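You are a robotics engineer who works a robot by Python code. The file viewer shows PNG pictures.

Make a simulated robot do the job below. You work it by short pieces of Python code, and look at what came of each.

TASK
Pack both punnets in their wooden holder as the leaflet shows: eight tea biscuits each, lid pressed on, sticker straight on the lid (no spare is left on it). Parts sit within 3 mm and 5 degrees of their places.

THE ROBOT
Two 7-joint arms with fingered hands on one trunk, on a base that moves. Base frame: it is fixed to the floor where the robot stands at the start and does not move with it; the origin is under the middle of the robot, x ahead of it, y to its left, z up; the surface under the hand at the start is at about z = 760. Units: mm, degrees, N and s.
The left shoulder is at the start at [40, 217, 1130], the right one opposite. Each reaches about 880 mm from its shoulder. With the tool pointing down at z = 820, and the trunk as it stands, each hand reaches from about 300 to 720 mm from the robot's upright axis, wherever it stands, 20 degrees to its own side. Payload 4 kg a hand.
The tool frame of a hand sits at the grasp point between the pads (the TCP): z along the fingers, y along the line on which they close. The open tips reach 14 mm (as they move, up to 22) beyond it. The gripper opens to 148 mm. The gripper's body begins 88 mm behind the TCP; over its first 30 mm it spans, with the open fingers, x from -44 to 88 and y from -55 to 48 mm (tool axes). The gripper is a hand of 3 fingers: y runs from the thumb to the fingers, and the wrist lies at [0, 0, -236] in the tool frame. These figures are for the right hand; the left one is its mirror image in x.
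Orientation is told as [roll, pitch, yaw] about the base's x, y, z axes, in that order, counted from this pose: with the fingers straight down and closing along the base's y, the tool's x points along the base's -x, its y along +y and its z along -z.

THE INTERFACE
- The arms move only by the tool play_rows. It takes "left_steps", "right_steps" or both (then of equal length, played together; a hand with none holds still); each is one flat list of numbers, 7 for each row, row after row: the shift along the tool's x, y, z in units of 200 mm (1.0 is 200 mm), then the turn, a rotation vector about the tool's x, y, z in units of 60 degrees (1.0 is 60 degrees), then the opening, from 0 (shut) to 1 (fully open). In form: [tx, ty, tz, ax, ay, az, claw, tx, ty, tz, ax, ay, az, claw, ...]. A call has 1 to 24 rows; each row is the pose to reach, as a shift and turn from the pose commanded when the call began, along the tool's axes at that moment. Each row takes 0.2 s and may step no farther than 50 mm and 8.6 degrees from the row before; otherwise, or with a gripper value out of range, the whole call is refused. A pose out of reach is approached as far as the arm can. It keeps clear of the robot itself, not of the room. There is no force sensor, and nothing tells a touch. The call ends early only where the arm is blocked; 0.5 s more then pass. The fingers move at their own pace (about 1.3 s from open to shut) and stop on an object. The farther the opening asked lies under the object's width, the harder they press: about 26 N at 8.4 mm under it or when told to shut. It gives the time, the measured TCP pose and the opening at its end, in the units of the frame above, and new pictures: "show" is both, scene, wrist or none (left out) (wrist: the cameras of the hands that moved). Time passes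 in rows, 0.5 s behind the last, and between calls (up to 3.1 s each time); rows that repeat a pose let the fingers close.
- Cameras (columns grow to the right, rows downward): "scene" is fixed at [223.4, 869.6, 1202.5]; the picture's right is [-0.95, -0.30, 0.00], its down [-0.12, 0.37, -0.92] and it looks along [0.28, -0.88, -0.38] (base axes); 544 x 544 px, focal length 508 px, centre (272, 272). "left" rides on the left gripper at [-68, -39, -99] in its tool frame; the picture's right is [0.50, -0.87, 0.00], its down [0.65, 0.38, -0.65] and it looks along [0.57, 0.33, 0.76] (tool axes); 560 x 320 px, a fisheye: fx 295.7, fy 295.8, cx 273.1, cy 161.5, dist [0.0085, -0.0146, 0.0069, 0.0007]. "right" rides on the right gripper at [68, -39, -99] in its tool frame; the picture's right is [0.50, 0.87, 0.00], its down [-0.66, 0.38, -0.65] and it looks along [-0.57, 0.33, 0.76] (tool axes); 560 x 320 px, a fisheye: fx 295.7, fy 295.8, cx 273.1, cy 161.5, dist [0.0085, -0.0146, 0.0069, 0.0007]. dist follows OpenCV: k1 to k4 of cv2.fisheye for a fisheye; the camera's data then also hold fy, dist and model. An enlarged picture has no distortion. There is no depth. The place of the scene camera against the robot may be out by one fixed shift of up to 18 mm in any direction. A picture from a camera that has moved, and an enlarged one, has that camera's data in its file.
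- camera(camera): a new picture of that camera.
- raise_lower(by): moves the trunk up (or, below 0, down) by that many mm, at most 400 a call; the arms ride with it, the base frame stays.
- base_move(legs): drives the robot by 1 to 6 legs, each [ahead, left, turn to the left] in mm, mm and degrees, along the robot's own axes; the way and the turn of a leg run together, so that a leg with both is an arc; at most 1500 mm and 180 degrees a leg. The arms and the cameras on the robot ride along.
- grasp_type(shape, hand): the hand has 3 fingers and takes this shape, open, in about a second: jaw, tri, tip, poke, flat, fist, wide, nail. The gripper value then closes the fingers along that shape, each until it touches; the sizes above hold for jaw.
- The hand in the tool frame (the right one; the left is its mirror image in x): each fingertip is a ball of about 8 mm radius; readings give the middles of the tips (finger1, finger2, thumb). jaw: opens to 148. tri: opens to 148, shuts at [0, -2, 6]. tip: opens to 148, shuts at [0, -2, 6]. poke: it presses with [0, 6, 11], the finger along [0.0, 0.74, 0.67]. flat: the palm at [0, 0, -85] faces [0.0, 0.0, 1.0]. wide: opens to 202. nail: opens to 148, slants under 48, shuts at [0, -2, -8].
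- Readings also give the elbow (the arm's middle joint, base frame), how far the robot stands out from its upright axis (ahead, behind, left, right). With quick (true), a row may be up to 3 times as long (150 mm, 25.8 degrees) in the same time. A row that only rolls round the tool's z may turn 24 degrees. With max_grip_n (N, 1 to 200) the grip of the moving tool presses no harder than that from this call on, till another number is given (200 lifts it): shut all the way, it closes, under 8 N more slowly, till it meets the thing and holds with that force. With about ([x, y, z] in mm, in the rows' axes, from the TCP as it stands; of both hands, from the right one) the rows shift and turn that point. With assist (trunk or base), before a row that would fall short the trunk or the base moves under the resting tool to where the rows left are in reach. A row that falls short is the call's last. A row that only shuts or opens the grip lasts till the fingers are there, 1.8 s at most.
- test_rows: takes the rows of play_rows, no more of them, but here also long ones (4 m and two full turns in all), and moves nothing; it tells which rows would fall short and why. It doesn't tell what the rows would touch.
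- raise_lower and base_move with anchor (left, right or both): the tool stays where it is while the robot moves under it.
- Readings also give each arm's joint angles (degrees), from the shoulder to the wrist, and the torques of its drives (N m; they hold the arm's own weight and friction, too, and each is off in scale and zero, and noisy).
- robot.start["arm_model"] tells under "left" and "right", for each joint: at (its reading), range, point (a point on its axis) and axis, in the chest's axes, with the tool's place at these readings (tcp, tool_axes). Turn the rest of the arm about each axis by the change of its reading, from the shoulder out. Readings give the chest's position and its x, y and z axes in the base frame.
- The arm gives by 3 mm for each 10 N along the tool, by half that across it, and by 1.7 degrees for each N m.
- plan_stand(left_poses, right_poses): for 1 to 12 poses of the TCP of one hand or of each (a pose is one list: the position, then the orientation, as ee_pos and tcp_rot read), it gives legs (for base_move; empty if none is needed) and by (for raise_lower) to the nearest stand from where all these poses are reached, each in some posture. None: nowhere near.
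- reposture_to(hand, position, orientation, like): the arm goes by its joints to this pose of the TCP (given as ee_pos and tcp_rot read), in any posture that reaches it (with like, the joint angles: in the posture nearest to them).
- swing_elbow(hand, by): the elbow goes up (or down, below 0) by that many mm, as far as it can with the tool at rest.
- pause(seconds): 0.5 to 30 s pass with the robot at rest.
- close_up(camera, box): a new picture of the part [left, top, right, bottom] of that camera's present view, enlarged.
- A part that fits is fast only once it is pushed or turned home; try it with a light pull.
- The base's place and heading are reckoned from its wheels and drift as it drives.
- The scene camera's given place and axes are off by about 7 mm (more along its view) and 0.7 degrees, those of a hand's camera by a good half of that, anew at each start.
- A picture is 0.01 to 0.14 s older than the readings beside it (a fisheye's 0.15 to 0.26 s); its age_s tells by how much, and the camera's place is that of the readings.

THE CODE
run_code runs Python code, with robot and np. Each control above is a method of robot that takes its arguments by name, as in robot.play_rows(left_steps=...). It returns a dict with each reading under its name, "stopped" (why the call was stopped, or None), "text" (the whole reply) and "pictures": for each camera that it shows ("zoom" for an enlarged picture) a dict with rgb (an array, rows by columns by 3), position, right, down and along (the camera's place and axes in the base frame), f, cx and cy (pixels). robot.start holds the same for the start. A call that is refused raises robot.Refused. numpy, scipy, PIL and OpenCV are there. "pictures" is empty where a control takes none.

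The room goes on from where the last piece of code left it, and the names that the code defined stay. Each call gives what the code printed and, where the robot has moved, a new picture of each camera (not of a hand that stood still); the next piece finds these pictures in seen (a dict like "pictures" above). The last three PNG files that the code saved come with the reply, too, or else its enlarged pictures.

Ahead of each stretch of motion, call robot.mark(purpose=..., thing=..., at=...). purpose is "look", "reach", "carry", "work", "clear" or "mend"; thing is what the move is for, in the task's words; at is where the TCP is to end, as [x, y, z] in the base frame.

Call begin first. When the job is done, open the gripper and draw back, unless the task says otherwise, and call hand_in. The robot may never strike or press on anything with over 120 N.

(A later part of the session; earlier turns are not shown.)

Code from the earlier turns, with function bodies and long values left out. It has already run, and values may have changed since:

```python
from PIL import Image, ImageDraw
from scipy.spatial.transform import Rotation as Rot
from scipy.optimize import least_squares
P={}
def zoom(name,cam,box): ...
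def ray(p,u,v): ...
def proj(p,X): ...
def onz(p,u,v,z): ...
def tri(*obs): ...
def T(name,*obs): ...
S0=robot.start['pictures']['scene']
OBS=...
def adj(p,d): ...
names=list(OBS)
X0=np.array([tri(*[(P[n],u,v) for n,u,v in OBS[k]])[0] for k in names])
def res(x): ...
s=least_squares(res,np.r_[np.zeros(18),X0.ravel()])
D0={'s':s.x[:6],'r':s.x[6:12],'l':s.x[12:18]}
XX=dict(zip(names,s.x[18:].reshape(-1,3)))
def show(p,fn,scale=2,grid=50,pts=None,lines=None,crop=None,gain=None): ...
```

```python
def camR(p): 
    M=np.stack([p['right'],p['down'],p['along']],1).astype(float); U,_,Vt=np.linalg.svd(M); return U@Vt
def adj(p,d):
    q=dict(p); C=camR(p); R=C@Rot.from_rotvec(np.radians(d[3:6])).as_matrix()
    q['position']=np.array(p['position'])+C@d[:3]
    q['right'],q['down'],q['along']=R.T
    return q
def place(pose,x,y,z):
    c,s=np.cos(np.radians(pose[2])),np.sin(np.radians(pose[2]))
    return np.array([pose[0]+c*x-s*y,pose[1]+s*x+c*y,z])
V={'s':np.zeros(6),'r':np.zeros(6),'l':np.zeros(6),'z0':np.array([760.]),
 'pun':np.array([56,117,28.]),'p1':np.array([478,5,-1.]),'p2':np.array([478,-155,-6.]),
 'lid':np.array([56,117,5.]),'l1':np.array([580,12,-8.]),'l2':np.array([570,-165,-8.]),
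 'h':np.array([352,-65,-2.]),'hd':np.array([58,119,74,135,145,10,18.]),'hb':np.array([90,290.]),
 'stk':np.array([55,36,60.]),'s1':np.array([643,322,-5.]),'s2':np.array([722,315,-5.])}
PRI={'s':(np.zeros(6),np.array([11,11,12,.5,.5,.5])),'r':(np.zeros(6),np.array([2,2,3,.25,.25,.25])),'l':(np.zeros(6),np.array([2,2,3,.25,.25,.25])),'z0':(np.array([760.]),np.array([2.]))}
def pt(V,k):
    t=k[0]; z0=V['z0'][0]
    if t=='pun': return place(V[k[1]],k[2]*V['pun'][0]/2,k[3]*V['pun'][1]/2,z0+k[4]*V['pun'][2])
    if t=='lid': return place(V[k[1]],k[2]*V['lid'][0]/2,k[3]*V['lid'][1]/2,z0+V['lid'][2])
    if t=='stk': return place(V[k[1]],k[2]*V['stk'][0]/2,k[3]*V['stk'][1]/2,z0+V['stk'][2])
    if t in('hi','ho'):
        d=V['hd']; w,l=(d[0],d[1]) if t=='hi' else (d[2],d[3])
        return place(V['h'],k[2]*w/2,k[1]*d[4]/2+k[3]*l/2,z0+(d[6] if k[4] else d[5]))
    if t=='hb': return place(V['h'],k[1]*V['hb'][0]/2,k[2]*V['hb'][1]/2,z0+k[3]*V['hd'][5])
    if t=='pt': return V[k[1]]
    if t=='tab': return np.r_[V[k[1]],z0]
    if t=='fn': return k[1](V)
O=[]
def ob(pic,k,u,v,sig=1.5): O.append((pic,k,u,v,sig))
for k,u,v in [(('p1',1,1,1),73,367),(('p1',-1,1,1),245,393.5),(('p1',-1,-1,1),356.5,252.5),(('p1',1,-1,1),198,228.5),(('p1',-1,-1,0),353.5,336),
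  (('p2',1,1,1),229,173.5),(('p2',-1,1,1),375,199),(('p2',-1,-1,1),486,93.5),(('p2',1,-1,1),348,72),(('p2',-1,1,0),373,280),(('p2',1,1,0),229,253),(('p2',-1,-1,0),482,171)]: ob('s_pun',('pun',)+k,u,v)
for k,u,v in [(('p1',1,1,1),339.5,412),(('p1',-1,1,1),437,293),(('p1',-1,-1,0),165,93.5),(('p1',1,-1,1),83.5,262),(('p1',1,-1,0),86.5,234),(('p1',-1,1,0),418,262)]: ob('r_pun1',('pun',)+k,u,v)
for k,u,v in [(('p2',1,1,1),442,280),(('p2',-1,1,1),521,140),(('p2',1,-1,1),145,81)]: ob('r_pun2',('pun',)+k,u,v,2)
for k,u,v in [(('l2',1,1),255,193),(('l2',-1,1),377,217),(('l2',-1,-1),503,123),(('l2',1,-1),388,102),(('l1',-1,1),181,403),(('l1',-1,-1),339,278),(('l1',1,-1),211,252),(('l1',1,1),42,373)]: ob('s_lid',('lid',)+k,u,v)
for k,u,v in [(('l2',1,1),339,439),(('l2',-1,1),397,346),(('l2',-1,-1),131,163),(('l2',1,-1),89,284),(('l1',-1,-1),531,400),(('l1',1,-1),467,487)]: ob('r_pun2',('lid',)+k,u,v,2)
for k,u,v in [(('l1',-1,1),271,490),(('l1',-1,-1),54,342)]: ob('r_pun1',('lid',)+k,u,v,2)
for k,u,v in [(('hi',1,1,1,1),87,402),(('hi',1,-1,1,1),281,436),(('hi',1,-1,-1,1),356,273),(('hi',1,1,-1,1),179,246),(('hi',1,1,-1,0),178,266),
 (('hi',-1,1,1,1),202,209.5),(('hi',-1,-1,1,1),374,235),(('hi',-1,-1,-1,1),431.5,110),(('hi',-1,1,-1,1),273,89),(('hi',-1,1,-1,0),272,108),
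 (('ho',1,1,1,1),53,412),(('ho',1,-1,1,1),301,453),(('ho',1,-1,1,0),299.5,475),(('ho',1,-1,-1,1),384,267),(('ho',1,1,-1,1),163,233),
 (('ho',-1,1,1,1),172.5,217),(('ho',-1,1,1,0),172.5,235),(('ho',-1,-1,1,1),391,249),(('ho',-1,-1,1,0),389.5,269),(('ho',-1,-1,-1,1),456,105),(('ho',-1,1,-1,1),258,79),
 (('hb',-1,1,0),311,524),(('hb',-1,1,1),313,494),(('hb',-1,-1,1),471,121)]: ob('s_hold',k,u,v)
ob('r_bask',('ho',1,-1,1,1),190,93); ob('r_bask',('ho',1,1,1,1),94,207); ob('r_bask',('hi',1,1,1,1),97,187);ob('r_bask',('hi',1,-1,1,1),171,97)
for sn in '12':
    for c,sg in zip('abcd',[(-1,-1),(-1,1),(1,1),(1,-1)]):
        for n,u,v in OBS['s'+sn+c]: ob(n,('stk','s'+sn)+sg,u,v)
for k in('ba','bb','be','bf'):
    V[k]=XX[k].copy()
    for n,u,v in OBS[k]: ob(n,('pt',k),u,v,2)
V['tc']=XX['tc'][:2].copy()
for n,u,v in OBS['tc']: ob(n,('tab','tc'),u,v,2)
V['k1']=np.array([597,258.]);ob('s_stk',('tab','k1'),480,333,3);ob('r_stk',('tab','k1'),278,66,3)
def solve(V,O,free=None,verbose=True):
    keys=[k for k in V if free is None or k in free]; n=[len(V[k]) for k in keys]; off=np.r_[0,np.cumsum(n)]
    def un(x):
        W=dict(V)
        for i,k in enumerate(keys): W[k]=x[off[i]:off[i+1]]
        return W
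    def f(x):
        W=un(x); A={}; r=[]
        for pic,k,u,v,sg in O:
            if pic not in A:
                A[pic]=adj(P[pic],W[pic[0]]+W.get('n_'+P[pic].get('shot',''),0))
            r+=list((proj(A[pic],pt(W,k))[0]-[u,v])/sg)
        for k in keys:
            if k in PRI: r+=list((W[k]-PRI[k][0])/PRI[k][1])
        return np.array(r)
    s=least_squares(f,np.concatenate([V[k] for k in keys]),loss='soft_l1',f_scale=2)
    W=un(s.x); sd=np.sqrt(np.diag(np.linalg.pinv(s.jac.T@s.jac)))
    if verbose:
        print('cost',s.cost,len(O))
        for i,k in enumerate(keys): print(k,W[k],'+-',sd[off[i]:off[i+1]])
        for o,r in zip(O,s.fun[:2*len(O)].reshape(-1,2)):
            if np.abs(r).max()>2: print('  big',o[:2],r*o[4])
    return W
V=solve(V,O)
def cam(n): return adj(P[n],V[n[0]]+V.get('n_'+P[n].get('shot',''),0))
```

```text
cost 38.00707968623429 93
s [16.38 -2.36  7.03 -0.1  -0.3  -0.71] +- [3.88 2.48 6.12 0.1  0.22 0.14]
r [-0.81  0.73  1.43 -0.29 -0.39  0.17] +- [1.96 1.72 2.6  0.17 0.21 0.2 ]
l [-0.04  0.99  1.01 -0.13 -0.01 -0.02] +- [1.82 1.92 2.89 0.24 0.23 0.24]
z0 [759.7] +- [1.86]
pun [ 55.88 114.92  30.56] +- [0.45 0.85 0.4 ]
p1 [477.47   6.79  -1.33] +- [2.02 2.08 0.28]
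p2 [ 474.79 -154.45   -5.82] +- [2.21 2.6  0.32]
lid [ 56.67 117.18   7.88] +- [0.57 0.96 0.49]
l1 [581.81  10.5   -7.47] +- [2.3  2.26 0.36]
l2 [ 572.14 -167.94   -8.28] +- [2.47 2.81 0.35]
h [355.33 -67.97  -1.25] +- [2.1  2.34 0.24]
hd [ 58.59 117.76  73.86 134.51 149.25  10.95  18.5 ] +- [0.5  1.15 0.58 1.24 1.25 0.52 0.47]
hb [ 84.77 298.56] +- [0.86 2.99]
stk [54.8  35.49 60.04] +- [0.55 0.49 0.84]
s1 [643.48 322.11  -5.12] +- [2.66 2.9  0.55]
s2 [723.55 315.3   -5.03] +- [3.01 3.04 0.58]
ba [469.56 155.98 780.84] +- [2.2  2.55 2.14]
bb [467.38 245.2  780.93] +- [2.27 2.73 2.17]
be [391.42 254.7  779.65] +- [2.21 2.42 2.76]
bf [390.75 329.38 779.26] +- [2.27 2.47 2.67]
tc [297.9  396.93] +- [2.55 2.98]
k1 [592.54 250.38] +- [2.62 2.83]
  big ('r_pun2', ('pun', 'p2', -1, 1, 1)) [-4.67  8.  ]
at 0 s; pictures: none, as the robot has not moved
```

```python
O=[o for o in O if not(o[0]=='r_pun2' and o[1]==('pun','p2',-1,1,1))]
V=solve(V,O,verbose=False)
c=cam('s_bis')
def circ(C,r,n=36): 
    a=np.linspace(0,2*np.pi,n+1); return np.stack([C[0]+r*np.cos(a),C[1]+r*np.sin(a),0*a+C[2]],1)
B={}
for k,(u,v,ul,ur) in {'a':(266,103,213,320),'b':(193,210,134,252),'c':(122,323,57,188),'d':(437,167,381,494),'e':(371,262,311,432),'f':(309,380,242,377)}.items():
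    B[k]=onz(c,u,v,780.3); print(k,B[k],np.linalg.norm(onz(c,ul,v,780.3)-onz(c,ur,v,780.3)))
zoom('s_bis2','scene',[190,365,290,430])
c=cam('s_bis2')
show(c,'a.png',lines=[circ(B[k]-[0,0,dz],23.5) for k in 'cf' for dz in(0,15)],grid=0)
zoom('s_hand','scene',[210,60,390,240]); show(P['s_hand'],'b.png')
zoom('s_stk2','scene',[35,305,135,365]); show(P['s_stk2'],'c.png')
```

```text
a [470.72 154.75 780.3 ] 46.3111623217047
b [468.34 244.13 780.3 ] 46.31462436677085
c [464.2  321.45 780.3 ] 46.817216599260156
d [386.4  181.49 780.3 ] 46.253668727778994
e [391.44 255.61 780.3 ] 45.595165342041
f [390.21 330.62 780.3 ] 46.31730900340914
at 0 s; pictures: a.png, b.png, c.png
```

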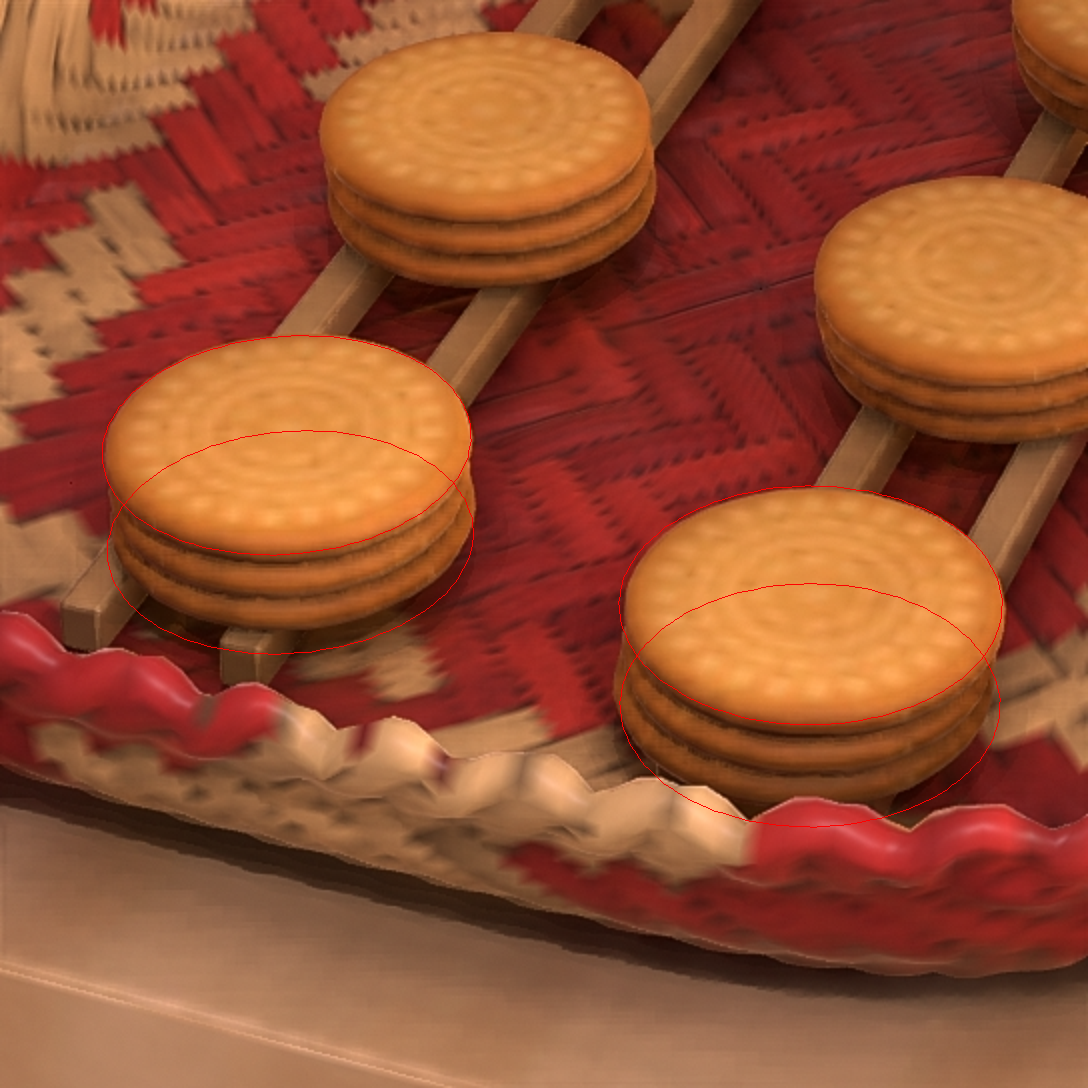

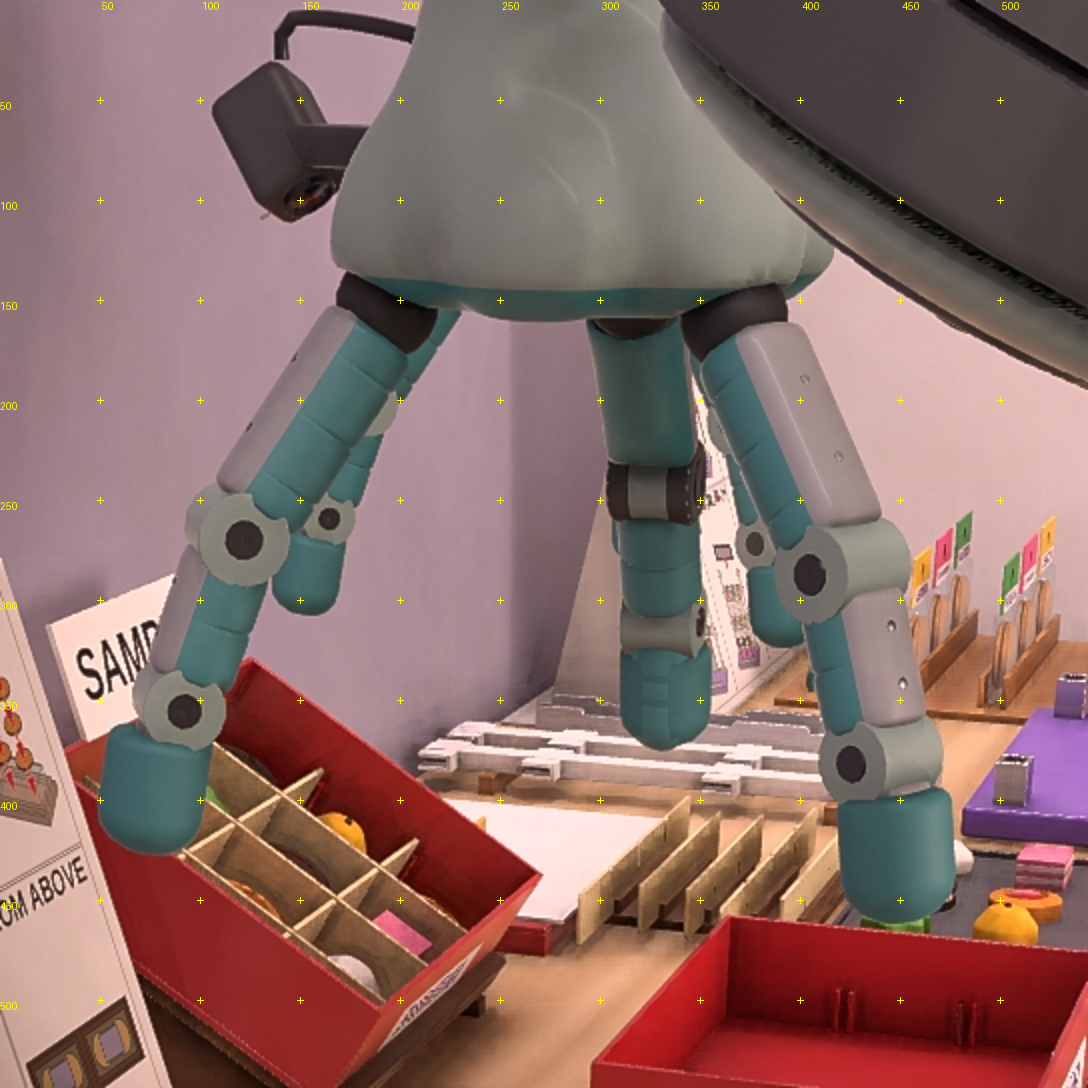

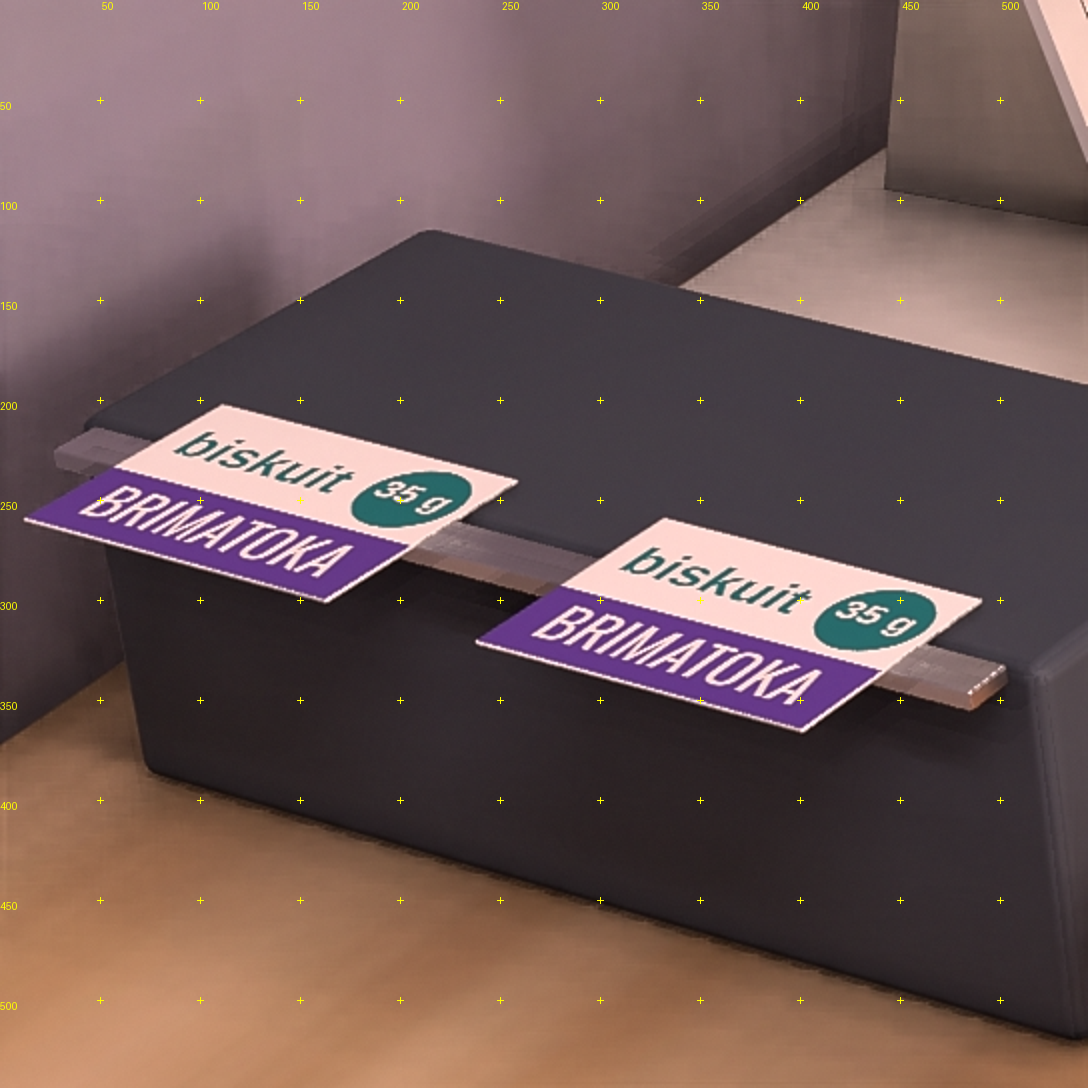

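```python
from scipy.spatial.transform import Slerp
R0=np.diag([-1.,1,-1])
def RR(roll=0,pitch=0,yaw=0): return Rot.from_euler('xyz',[roll,pitch,yaw],degrees=True).as_matrix()@R0
def eul(R): return Rot.from_matrix(R@R0.T).as_euler('xyz',degrees=True)
st=robot.start
CMD={h:[np.array(st[h+'_ee_pos'],float),RR(0,0,0),1.0] for h in('left','right')}
LAST=[st]; LOG=[]
def rows_of(h,poses):
    p0,Rc,_=CMD[h]; out=[]
    for p,R,w in poses:
        out+=list(Rc.T@(np.array(p)-p0)/200)+list(np.degrees(Rot.from_matrix(Rc.T@R).as_rotvec())/60)+[float(np.clip(w,0,1))]
    return [float(x) for x in out]
def path(h,wps,v=45,wv=8.2,rnd=40,start=None,ease=True,vend=None):
    """wps: list of (pos,R or None,opening mm or None). rounded polyline, eased"""
    p0,Rc,w0=start or CMD[h]; ps=[np.array(p0,float)];Rs=[Rc];ws=[w0]
    for p,R,w in wps:
        ps.append(np.array(p,float));Rs.append(Rs[-1] if R is None else R);ws.append(ws[-1] if w is None else w/148.)
    n=len(ps); L=[max(np.linalg.norm(ps[i+1]-ps[i])/v,np.degrees(Rot.from_matrix(Rs[i].T@Rs[i+1]).magnitude())/wv,1e-3) for i in range(n-1)]
    t=np.r_[0,np.cumsum(L)]; sl=Slerp(t,Rot.from_matrix(np.array(Rs))); ps=np.array(ps)
    lin=lambda s:np.array([np.interp(s,t,ps[:,k]) for k in range(3)])
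    def pos(s):
        for i in range(1,n-1):
            d0=np.linalg.norm(ps[i]-ps[i-1]);d1=np.linalg.norm(ps[i+1]-ps[i])
            a=L[i-1]*min(.5,rnd/max(d0,1e-6)); b=L[i]*min(.5,rnd/max(d1,1e-6))
            if t[i]-a<=s<=t[i]+b and a+b>0:
                u=(s-t[i]+a)/(a+b); return (1-u)**2*lin(t[i]-a)+2*u*(1-u)*ps[i]+u*u*lin(t[i]+b)
        return lin(s)
    N=max(1,int(np.ceil(t[-1])))
    while True:
        wts=np.ones(N)
        if ease and N>=3:
            wts[0]=.5; wts[-1]=.35
            if N>=5: wts[-2]=.7; wts[1]=.85
        ss=np.minimum(np.cumsum(wts)/wts.sum()*t[-1],t[-1])
        out=[(pos(s),sl(s).as_matrix(),float(np.interp(s,t,ws))) for s in ss]
        pp=[p0]+[o[0] for o in out]; rr=[Rc]+[o[1] for o in out]
        if all(np.linalg.norm(pp[i+1]-pp[i])<=min(v*1.02,49.5) and np.degrees(Rot.from_matrix(rr[i].T@rr[i+1]).magnitude())<=min(wv*1.02,8.5) for i in range(N)): return out
        N+=1
def rep(r,hs):
    for h in hs:
        print(h,'t',r['t'],'pos',r[h+'_ee_pos'],'err',np.array(r[h+'_ee_pos'])-CMD[h][0],'rot',r[h+'_tcp_rot'],'w',r[h+'_width'],'tips',r[h+'_fingertips'],'q',r[h+'_joint angles'],'elb',r[h+'_elbow'])
    if r['stopped']: print('STOPPED',r['stopped'],r['text'])
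def play(left=None,right=None,quiet=False,**kw):
    d={h:list(x) for h,x in(('left',left),('right',right)) if x}
    N=max(len(x) for x in d.values())
    for h in d: d[h]+=[d[h][-1]]*(N-len(d[h]))
    for i in range(0,N,24):
        r=robot.play_rows(**{h+'_steps':rows_of(h,d[h][i:i+24]) for h in d},**kw)
        for h in d: q=d[h][i:i+24][-1]; CMD[h]=[np.array(q[0],float),q[1],q[2]]
        LAST[0]=r; LOG.append((r,{h:list(CMD[h]) for h in CMD}))
        if r['stopped']: break
    if not quiet or r['stopped']: rep(r,list(d))
    if r['stopped']: raise RuntimeError('stopped: '+str(r['stopped']))
    return r
def test(h,poses):
    r=robot.test_rows(**{h+'_steps':rows_of(h,poses)}); print(r['text']); return r
def mark(p,t,at): robot.mark(purpose=p,thing=t,at=[float(x) for x in at])
test('right',[([465,7,850],RR(yaw=88.7),.7),([465,7,790],RR(yaw=88.7),.7),([345,7,800],RR(yaw=88.7),.7),([463,-154,790],RR(yaw=84),.7),([343,-142,800],RR(yaw=88.7),.7),([570,10,770],RR(yaw=82.5),.7),([560,-168,770],RR(yaw=82),.7)])
for yw in (0,30,-30,60,90,-90):
    print(yw);test('left',[([386,181,850],RR(yaw=yw),.5),([386,181,778],RR(yaw=yw),.5),([357,35,830],RR(yaw=yw),.5),([353,-170,830],RR(yaw=yw),.5),([464,321,778],RR(yaw=yw),.5)])
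```

```text
every row is in reach
right fingertips at the last pose, as now bent (base frame): [[508.0, -231.0, 763.0], [529.0, -90.0, 763.0], [640.0, -178.0, 763.0]]
0
left hand would fall short: row 4, 5 (row 4: the arm would meet the other arm; short by 196.0 mm and 0.0 degrees; another posture of the arm reaches the last pose; with assist the robot looks for a place from which the rows are in reach)
left fingertips at the last pose, as now bent (base frame): [[534.0, 363.0, 771.0], [392.0, 363.0, 771.0], [463.0, 240.0, 771.0]]
30
left hand would fall short: row 4, 5 (row 4: the arm would meet the other arm; short by 196.0 mm and 0.0 degrees; another posture of the arm reaches the last pose; with assist the robot looks for a place from which the rows are in reach)
left fingertips at the last pose, as now bent (base frame): [[504.0, 393.0, 771.0], [381.0, 322.0, 771.0], [504.0, 251.0, 771.0]]
-30
left hand would fall short: row 4, 5 (row 4: the arm would meet the other arm; short by 196.0 mm and 0.0 degrees; another posture of the arm reaches the last pose; with assist the robot looks for a place from which the rows are in reach)
left fingertips at the last pose, as now bent (base frame): [[545.0, 322.0, 771.0], [422.0, 393.0, 771.0], [422.0, 251.0, 771.0]]
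60
left hand would fall short: row 4, 5 (row 4: the arm would meet the other arm; short by 198.0 mm and 0.0 degrees; another posture of the arm reaches the last pose; with assist the robot looks for a place from which the rows are in reach)
left fingertips at the last pose, as now bent (base frame): [[463.0, 404.0, 771.0], [392.0, 281.0, 771.0], [534.0, 281.0, 771.0]]
90
left hand would fall short: row 4, 5 (row 4: the arm would meet the other arm; short by 196.0 mm and 0.0 degrees; another posture of the arm reaches the last pose; with assist the robot looks for a place from which the rows are in reach)
left fingertips at the last pose, as now bent (base frame): [[422.0, 393.0, 771.0], [422.0, 251.0, 771.0], [545.0, 322.0, 771.0]]
-90
left hand would fall short: row 4, 5 (row 4: the arm would meet the other arm; short by 196.0 mm and 0.0 degrees; another posture of the arm reaches the last pose; with assist the robot looks for a place from which the rows are in reach)
left fingertips at the last pose, as now bent (base frame): [[504.0, 251.0, 771.0], [504.0, 393.0, 771.0], [381.0, 322.0, 771.0]]
at 0 s; pictures: scene
```

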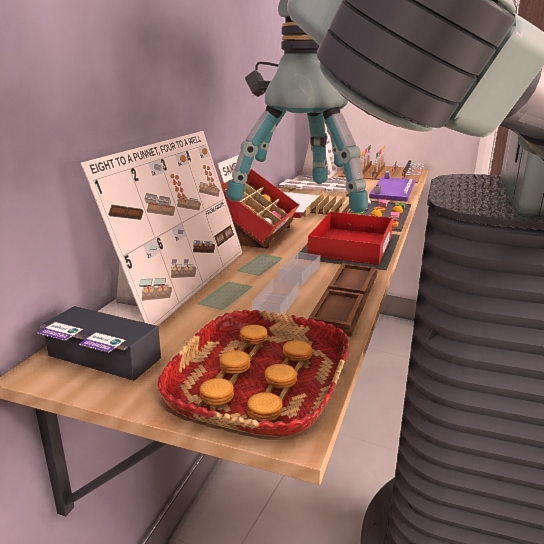

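```python
mark('reach','first punnet',[465.5,7,778])
r=play(right=path('right',[([465.5,7,900],RR(yaw=80),108),([465.5,7,850],RR(yaw=88.7),100)]))
NS=[0]
def shot(c,name=None):
    r=robot.camera(camera=c); p=r['pictures'][c]; NS[0]+=1; p['shot']=str(NS[0]); 
    if name: P[name]=p
    return p
def camtool(p,h,r=None):
    r=r or LAST[0]; R=RR(*r[h+'_tcp_rot']); return R.T@(p['position']-np.array(r[h+'_ee_pos'])), R.T@camR(p)
p=shot('right','r1'); print(camtool(p,'right')); print(camtool(P['r0'],'right',st)); print(camtool(P['l0'],'left',st))
print(r['text'])
```

```text
right t 3.8 pos [464.7, 9.2, 850.6] err [-0.8  2.2  0.6] rot [0.0, -0.3, 88.6] w 97.4 tips [[49.6, 28.7, 5.6], [-49.7, 29.3, 6.7], [-0.5, -58.0, 5.8]] q [91.9, 9.5, -100.6, 94.2, -118.0, 95.8, 56.9] elb [404.0, -247.3, 1136.7]
(array([ 68.43, -39.7 , -99.36]), array([[ 0.5 , -0.66, -0.57],
       [ 0.87,  0.38,  0.33],
       [-0.  , -0.66,  0.76]]))
(array([ 69.  , -38.52, -98.28]), array([[ 0.5 , -0.66, -0.57],
       [ 0.87,  0.38,  0.33],
       [ 0.  , -0.65,  0.76]]))
(array([-67.4 , -41.86, -96.85]), array([[ 0.5 ,  0.66,  0.57],
       [-0.87,  0.38,  0.32],
       [-0.  , -0.65,  0.76]]))
t: 3.8
left_ee_pos: [362.7, 265.4, 1058.9]
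left_tcp_rot: [0.2, 0.1, 0.0]
left_width: 147.7
left_shape: jaw
left_fingertips: [[-70.8, 41.3, 5.7], [71.6, 41.4, 5.6], [-0.1, -81.5, 6.1]]
left_joint angles: [110.6, 60.0, -81.7, 124.2, -114.4, 132.0, -70.1]
left_joint torques: [14.63, -3.09, 3.87, -1.35, 0.08, 0.09, -0.04]
left_elbow: [232.2, 519.7, 1208.3]
right_ee_pos: [464.7, 9.2, 850.6]
right_tcp_rot: [0.0, -0.3, 88.6]
right_width: 97.4
right_shape: jaw
right_fingertips: [[49.6, 28.7, 5.6], [-49.7, 29.3, 6.7], [-0.5, -58.0, 5.8]]
right_joint angles: [91.9, 9.5, -100.6, 94.2, -118.0, 95.8, 56.9]
right_joint torques: [12.53, -1.13, 7.08, -0.83, -0.21, 0.0, 0.05]
right_elbow: [404.0, -247.3, 1136.7]
right joints allow a turn about the tool's z of: [140.0, -230.0]
trunk travel left (down, up): [-300.0, 206.0]
robot x, y, heading: [-2.7, 0.3, -0.4]
stands out: [548.0, 276.0, 569.0, 321.0]
chest position: [3.8, -15.4, 1131.1]
chest axes: [[1.0, 0.0001, -0.0044], [0.0, 0.9999, 0.0128], [0.0044, -0.0128, 0.9999]]
at 4 s; pictures: scene, right
```

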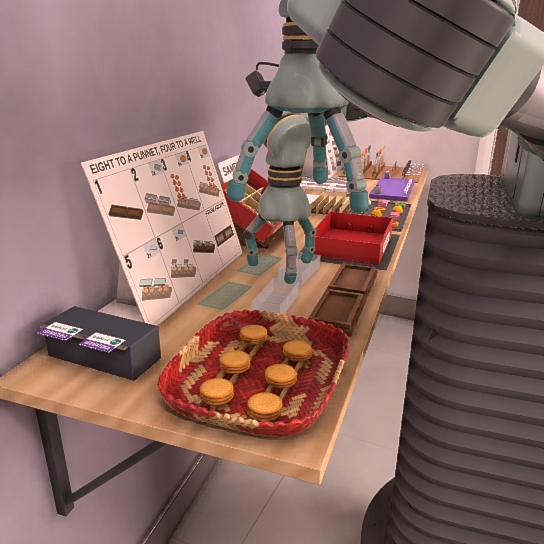

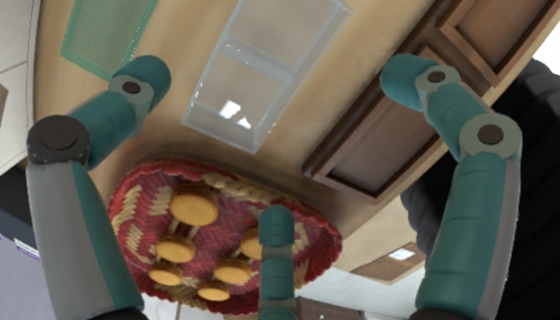

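```python
def zoom(name,c,box,shotid=None):
    r=robot.close_up(camera=c,box=[int(round(b)) for b in box]); p=r['pictures']['zoom']; p['shot']=shotid or ('t%s%.1f'%(c[0],LAST[0]['t'])); P[name]=p; return p
def box_lines(pose,w,l,z0,z1):
    c=[(1,1),(-1,1),(-1,-1),(1,-1),(1,1)]
    L=[[place(pose,a*w/2,b*l/2,z) for a,b in c] for z in(z0,z1)]
    return L+[[place(pose,a*w/2,b*l/2,z) for z in(z0,z1)] for a,b in c[:4]]
def pocket(V,i): 
    q=place(V['h'],0,i*V['hd'][4]/2,0); return np.array([q[0],q[1],V['h'][2]])
def model(V):
    z=V['z0'][0]; L=[]
    for k in('p1','p2'): L+=box_lines(V[k],V['pun'][0],V['pun'][1],z,z+V['pun'][2])
    for k in('l1','l2'): L+=box_lines(V[k],V['lid'][0],V['lid'][1],z+V['lid'][2],z+V['lid'][2])
    for i in(1,-1):
        L+=box_lines(pocket(V,i),V['hd'][0],V['hd'][1],z+V['hd'][6],z+V['hd'][6])[:1]+box_lines(pocket(V,i),V['hd'][2],V['hd'][3],z+V['hd'][6],z+V['hd'][6])[:1]
    return L
zoom('r1a','right',[175,0,355,170]); zoom('r1b','right',[290,60,450,215]); zoom('r1c','right',[390,0,550,110])
show(cam('r1a'),'a.png',lines=model(V),gain=1.5); show(cam('r1b'),'b.png',lines=model(V),gain=1.5); show(cam('r1c'),'c.png',lines=model(V),gain=1.5)
print(P['r1a']['position'],P['r1']['position'],seen['right']['position'])
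```

```text
[502.7 -60.7 949.6] [502.7 -60.7 949.6] [502.7 -60.7 949.6]
at 4 s; pictures: a.png, b.png, c.png
```

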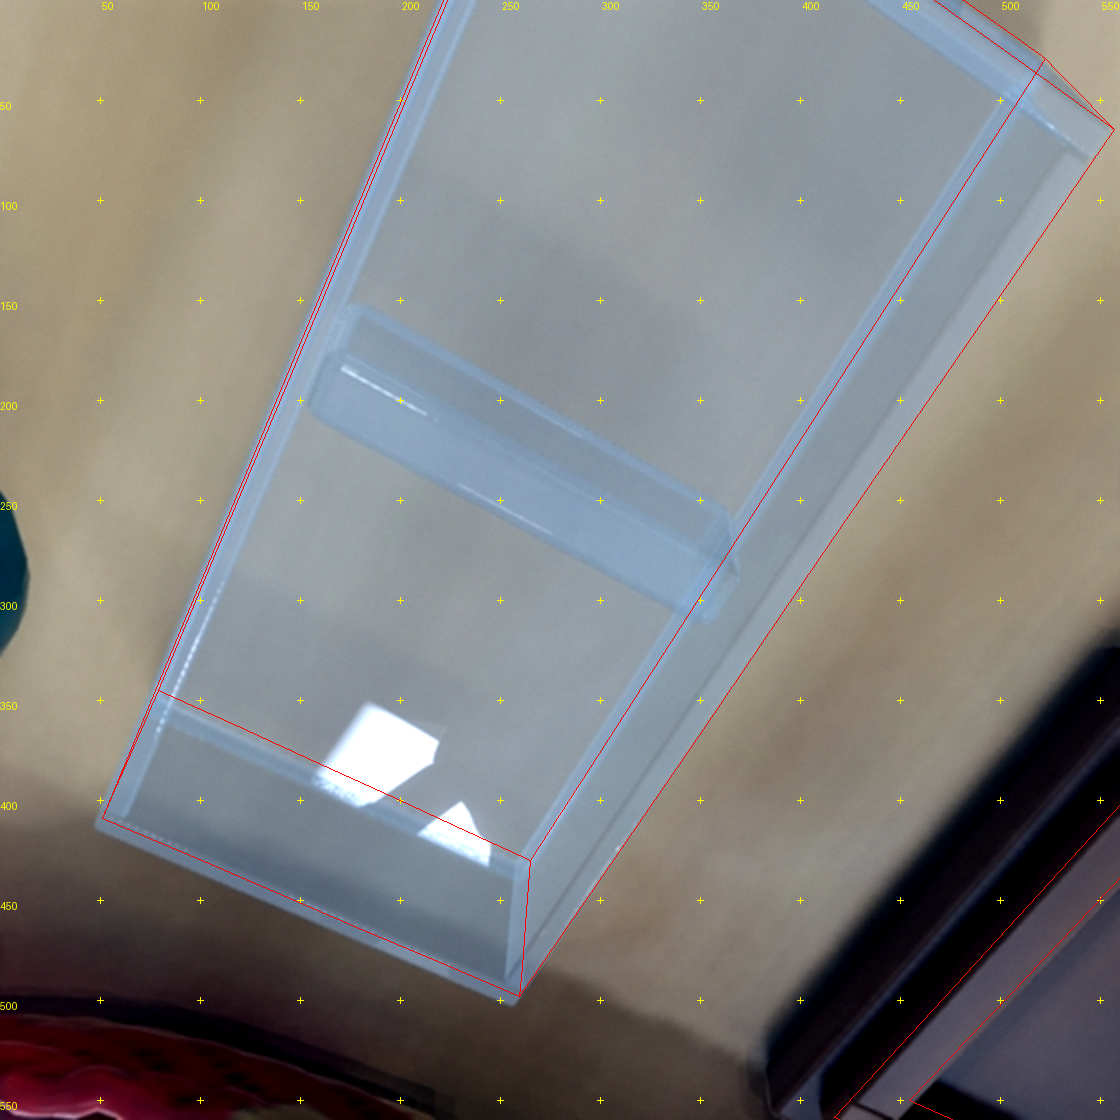

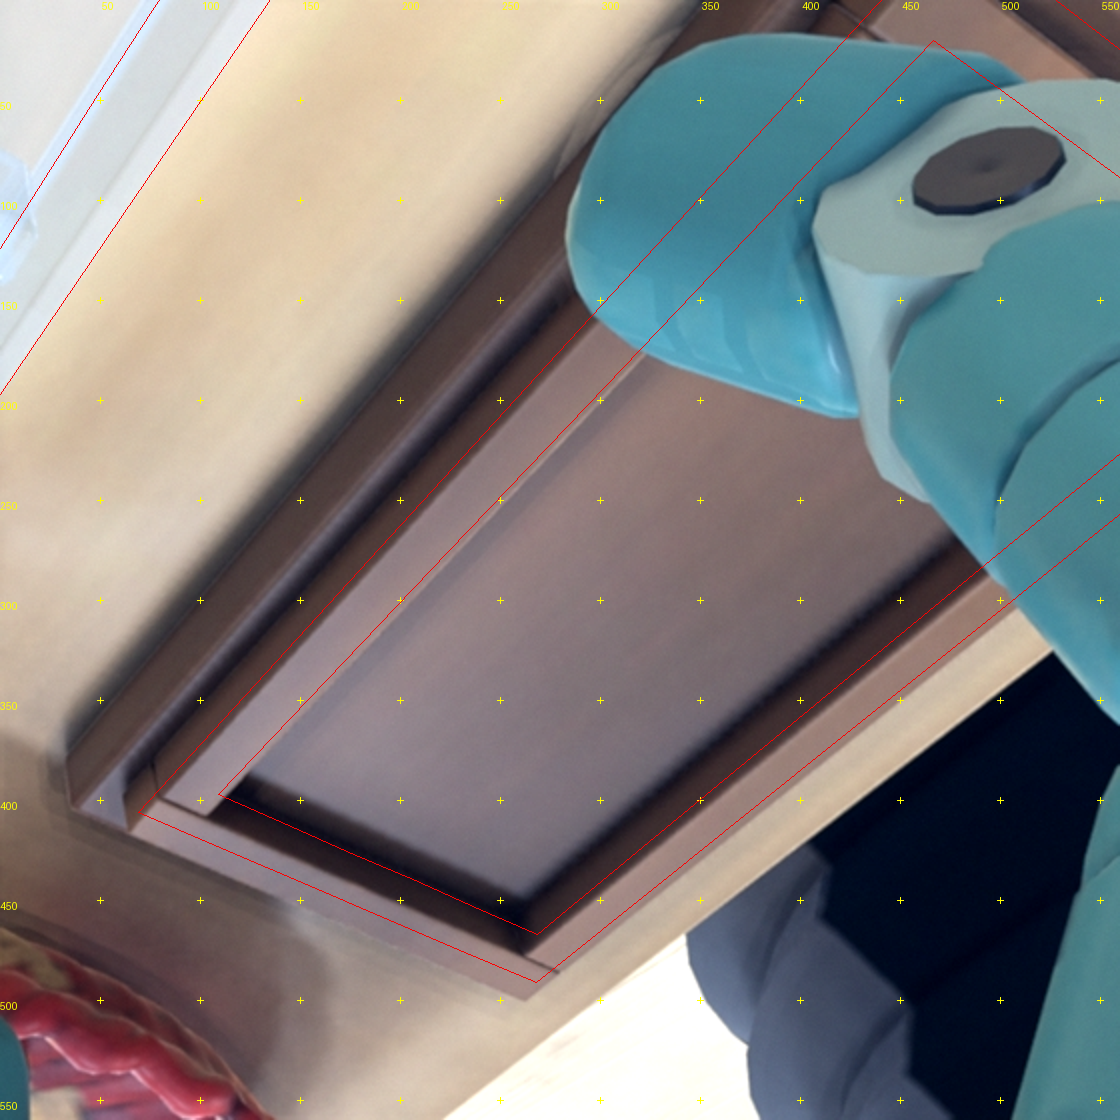

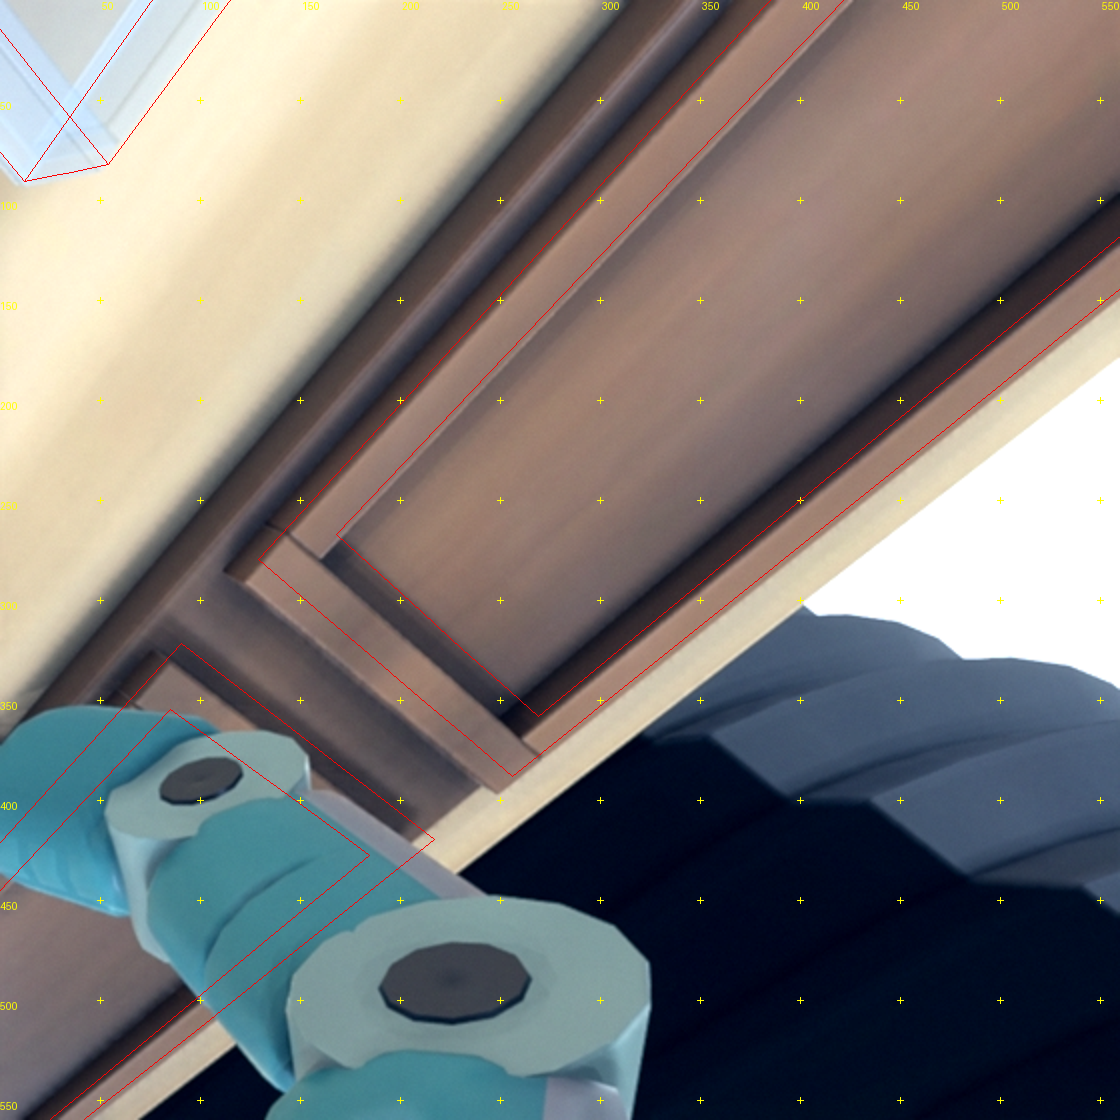

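```python
def ob2(pic,k,u,v,sig=1.5,s=2):
    ob(pic,k,u/s,v/s,sig)
    sh=P[pic].get('shot')
    if sh and pic[0]!='s' and 'n_'+sh not in V: V['n_'+sh]=np.zeros(6); PRI['n_'+sh]=(np.zeros(6),np.array([.6,.6,.6,.1,.1,.1]))
for k,u,v in [(('pun','p1',1,1,1),95,827),(('pun','p1',-1,1,1),513,1006),(('pun','p1',-1,-1,1),1114,128),(('pun','p1',-1,-1,0),1045,58)]: ob2('r1a',k,u,v)
for k,u,v in [(('hi',1,1,1,1),207,816),(('hi',1,-1,1,1),526,956),(('ho',1,1,1,1),131,832),(('ho',1,-1,1,1),526,1001),(('hb',1,1,1),72,808),(('hb',1,1,0),65,726),(('hi',1,-1,1,0),527,898)]: ob2('r1b',k,u,v)
for k,u,v in [(('hi',-1,1,1,1),321,559),(('hi',-1,-1,1,1),519,738),(('ho',-1,1,1,1),248,585),(('ho',-1,-1,1,1),498,794),(('ho',1,1,-1,1),172,664),(('ho',-1,1,1,0),223,572)]: ob2('r1c',k,u,v)
V=solve(V,O)
def local(pose,X):
    c,s=np.cos(np.radians(pose[2])),np.sin(np.radians(pose[2])); d=np.array(X[:2])-pose[:2]; return np.array([c*d[0]+s*d[1],-s*d[0]+c*d[1],X[2]])
c=cam('r1a'); zt=V['z0'][0]+V['pun'][2]
for u,v in[(505,978),(122,817),(1063,150),(700,690)]: print(local(V['p1'],onz(c,u/2,v/2,zt)))
for u,v in[(354,301),(728,509),(307,408),(708,620),(330,350)]: print([local(V['p1'],onz(c,u/2,v/2,760+dz)) for dz in(3,18,20)])
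c=cam('s_pun')
for u,v in[(303,632),(295,745),(585,680),(580,790)]: 
    o,d=ray(c,u/2,v/2); print([local(V['p1'],o+d*(V['p1'][1]+dy-o[1])/d[1]) for dy in(-2.5,2.5)])
```

```text
cost 67.44853271715833 109
s [17.34 -3.65 14.02 -0.17 -0.36 -0.67] +- [3.72 2.04 4.14 0.08 0.22 0.13]
r [-0.83  1.1   3.09 -0.2  -0.31  0.24] +- [0.91 1.18 1.6  0.12 0.19 0.19]
l [ 0.06  0.91  1.24 -0.12 -0.01 -0.  ] +- [1.69 1.76 2.82 0.22 0.22 0.23]
z0 [760.07] +- [1.64]
pun [ 55.33 114.64  30.65] +- [0.32 0.58 0.36]
p1 [477.39   7.05  -1.25] +- [0.65 0.69 0.25]
p2 [ 475.13 -153.3    -5.86] +- [0.88 1.02 0.31]
lid [ 56.31 116.35   8.08] +- [0.48 0.68 0.48]
l1 [581.12  10.71  -7.47] +- [0.97 1.   0.35]
l2 [ 571.56 -166.54   -8.28] +- [1.11 1.21 0.35]
h [355.94 -64.57  -1.28] +- [0.71 0.83 0.23]
hd [ 58.13 116.17  73.04 132.52 146.74  12.26  19.75] +- [0.37 0.72 0.4  0.73 0.73 0.43 0.37]
hb [ 83.83 290.54] +- [0.62 1.71]
stk [54.41 35.22 60.55] +- [0.46 0.45 0.65]
s1 [642.07 320.09  -5.15] +- [1.71 1.8  0.55]
s2 [721.57 313.26  -5.05] +- [1.91 1.97 0.58]
ba [469.42 155.48 781.87] +- [1.26 1.69 1.98]
bb [467.18 244.06 782.13] +- [1.44 1.84 1.99]
be [391.53 254.41 781.52] +- [1.47 2.12 2.46]
bf [390.83 328.56 781.37] +- [1.57 1.98 2.32]
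tc [298.17 396.56] +- [1.8  2.41]
k1 [591.7  249.19] +- [1.73 1.91]
n_tr3.8 [ 0.02 -0.08  0.15  0.    0.07 -0.04] +- [0.59 0.57 0.57 0.09 0.1  0.08]
  big ('s_hold', ('hb', -1, 1, 1)) [ 1.07 -6.13]
  big ('r_bask', ('ho', 1, 1, 1, 1)) [4.31 0.07]
  big ('r_bask', ('hi', 1, 1, 1, 1)) [0.95 3.07]
  big ('r1b', ('hb', 1, 1, 0)) [ 0.48 10.79]
  big ('r1b', ('hi', 1, -1, 1, 0)) [-6.07  8.26]
[-24.66  54.   790.72]
[ 25.27  54.4  790.72]
[-24.92 -53.93 790.72]
[-24.86   7.02 790.72]
[array([ 24.07,  -2.37, 763.  ]), array([ 24.23,  -7.39, 778.  ]), array([ 24.25,  -8.06, 780.  ])]
[array([-24.14,  -2.63, 763.  ]), array([-20.07,  -7.63, 778.  ]), array([-19.53,  -8.3 , 780.  ])]
[array([ 24.14,  10.98, 763.  ]), array([ 24.29,   4.88, 778.  ]), array([ 24.32,   4.06, 780.  ])]
[array([-29.6 ,  10.74, 763.  ]), array([-25.08,   4.66, 778.  ]), array([-24.48,   3.85, 780.  ])]
[array([ 24.34,   3.74, 763.  ]), array([ 24.48,  -1.78, 778.  ]), array([ 24.5 ,  -2.51, 780.  ])]
[array([ 24.01,  -1.98, 782.57]), array([ 22.19,   2.98, 785.04])]
[array([ 25.32,  -1.95, 762.17]), array([ 23.49,   3.01, 764.76])]
[array([-23.28,  -3.01, 781.48]), array([-24.82,   1.96, 783.96])]
[array([-22.87,  -3.  , 761.96]), array([-24.42,   1.97, 764.55])]
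at 4 s; pictures: none, as the robot has not moved
```

```python
O=[o for o in O if (o[0],o[1]) not in[('r1b',('hb',1,1,0)),('r1b',('hi',1,-1,1,0)),('s_hold',('hb',-1,1,1))]]
V=solve(V,O,verbose=False); print(V['p1'],V['h'],V['hd'],V['r'],V['z0'])
mark('reach','first punnet',[465.8,6.3,786])
r=play(right=path('right',[([465.8,6.3,786],RR(yaw=88.75),96)],v=30))
r=play(right=[(CMD['right'][0],CMD['right'][1],0)],max_grip_n=8)
zoom('s_g1','scene',[230,230,330,330]); show(cam('s_g1'),'a.png',lines=model(V),grid=0)
```

```text
[477.22   7.02  -1.24] [355.91 -64.52  -1.27] [ 57.99 116.42  72.94 132.57 146.87  12.22  19.42] [-0.66  1.29  3.49 -0.13 -0.32  0.24] [760.17]
right t 5.0 pos [465.3, 8.3, 785.9] err [-0.5  2.  -0.1] rot [0.0, -0.3, 88.6] w 96.1 tips [[48.2, 27.7, 6.2], [-48.4, 28.1, 5.9], [0.0, -58.0, 4.8]] q [85.3, 9.0, -103.6, 91.6, -122.3, 91.0, 58.3] elb [402.7, -246.8, 1095.6]
right t 8.4 pos [465.3, 8.5, 786.1] err [-0.5  2.2  0.1] rot [0.0, -0.3, 88.6] w 33.8 tips [[38.2, 22.2, 5.2], [-38.3, 23.0, 5.3], [0.0, -7.1, 6.8]] q [85.3, 9.0, -103.6, 91.7, -122.3, 90.9, 58.4] elb [402.7, -246.8, 1095.6]
at 8 s; pictures: scene, right, a.png
```

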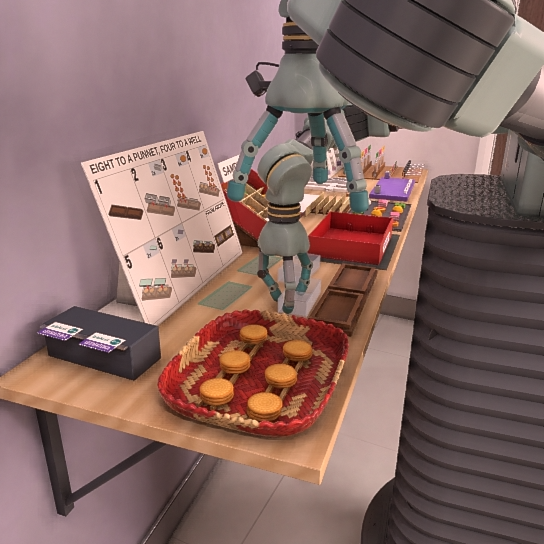

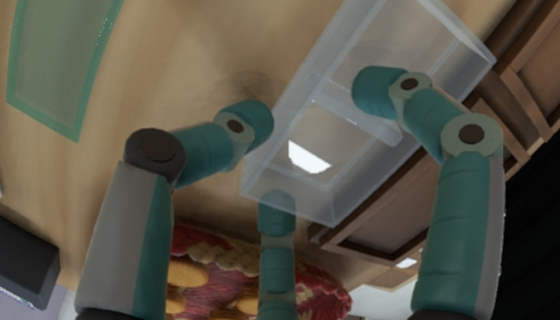

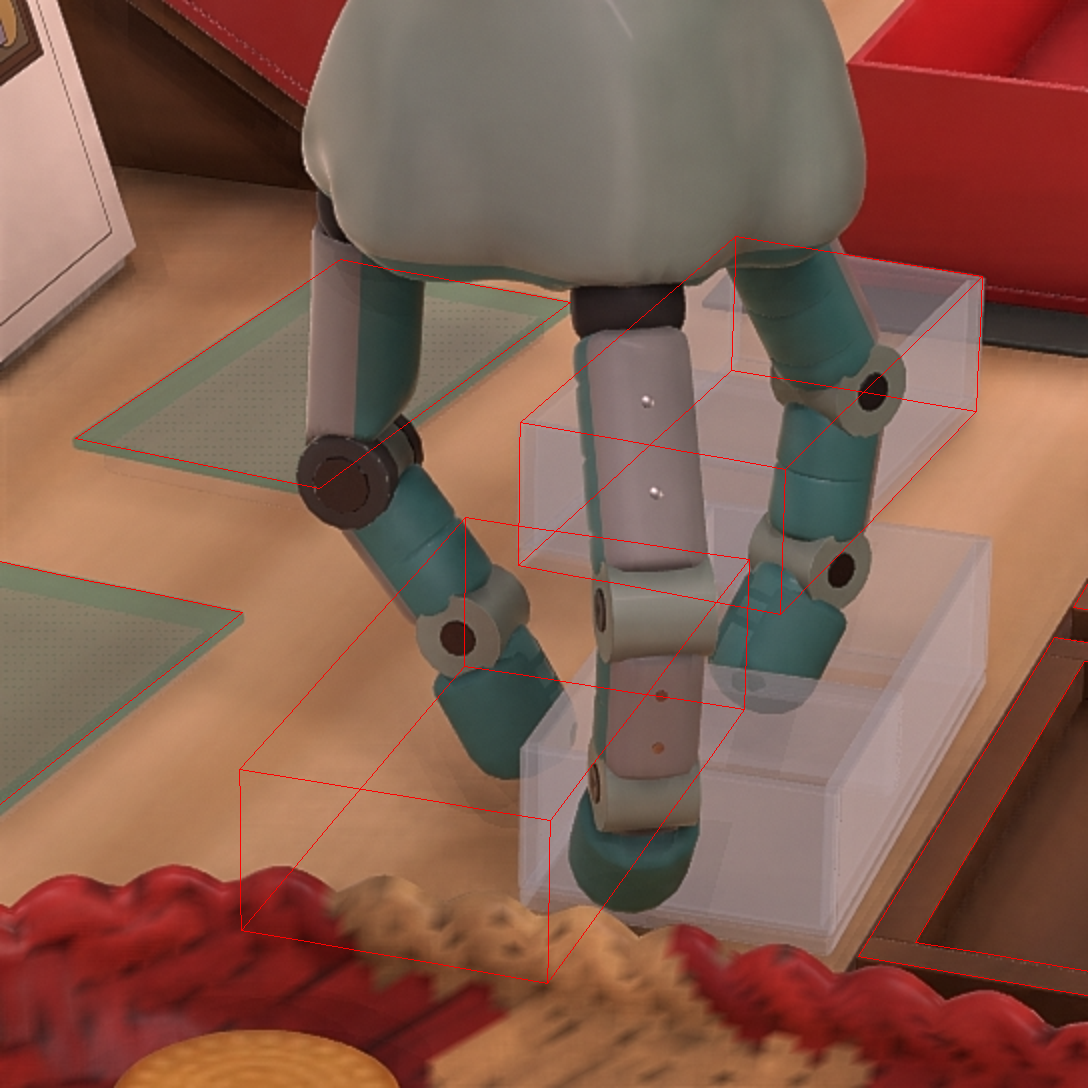

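```python
print(r['text'])
zoom('s_g1b','scene',[268,262,332,326]); show(cam('s_g1b'),'a.png',grid=50,gain=1.5)
zoom('r2a','right',[215,0,505,260]); show(cam('r2a'),'b.png',grid=50,gain=1.5)
zoom('r2b','right',[225,130,355,260]); show(cam('r2b'),'c.png',grid=50,gain=1.5)
```

```text
t: 8.4
left_ee_pos: [362.7, 265.4, 1058.9]
left_tcp_rot: [0.2, 0.1, 0.0]
left_width: 147.7
left_shape: jaw
left_fingertips: [[-70.8, 41.3, 5.7], [71.6, 41.4, 5.6], [-0.1, -81.5, 6.1]]
left_joint angles: [110.6, 60.0, -81.7, 124.2, -114.4, 132.0, -70.1]
left_joint torques: [14.72, -3.28, 3.93, -1.35, 0.05, 0.08, -0.02]
left_elbow: [232.2, 519.7, 1208.3]
right_ee_pos: [465.3, 8.5, 786.1]
right_tcp_rot: [0.0, -0.3, 88.6]
right_width: 33.8
right_shape: jaw
right_fingertips: [[38.2, 22.2, 5.2], [-38.3, 23.0, 5.3], [0.0, -7.1, 6.8]]
right_joint angles: [85.3, 9.0, -103.6, 91.7, -122.3, 90.9, 58.4]
right_joint torques: [12.78, -0.82, 6.83, -0.17, -0.17, 0.05, 0.05]
right_elbow: [402.7, -246.8, 1095.6]
right joints allow a turn about the tool's z of: [140.0, -230.0]
trunk travel left (down, up): [-300.0, 206.0]
robot x, y, heading: [-2.7, 0.3, -0.4]
stands out: [527.0, 276.0, 569.0, 321.0]
chest position: [3.8, -15.4, 1131.1]
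chest axes: [[1.0, 0.0001, -0.0043], [0.0, 0.9999, 0.0128], [0.0043, -0.0128, 0.9999]]
at 8 s; pictures: a.png, b.png, c.png
```

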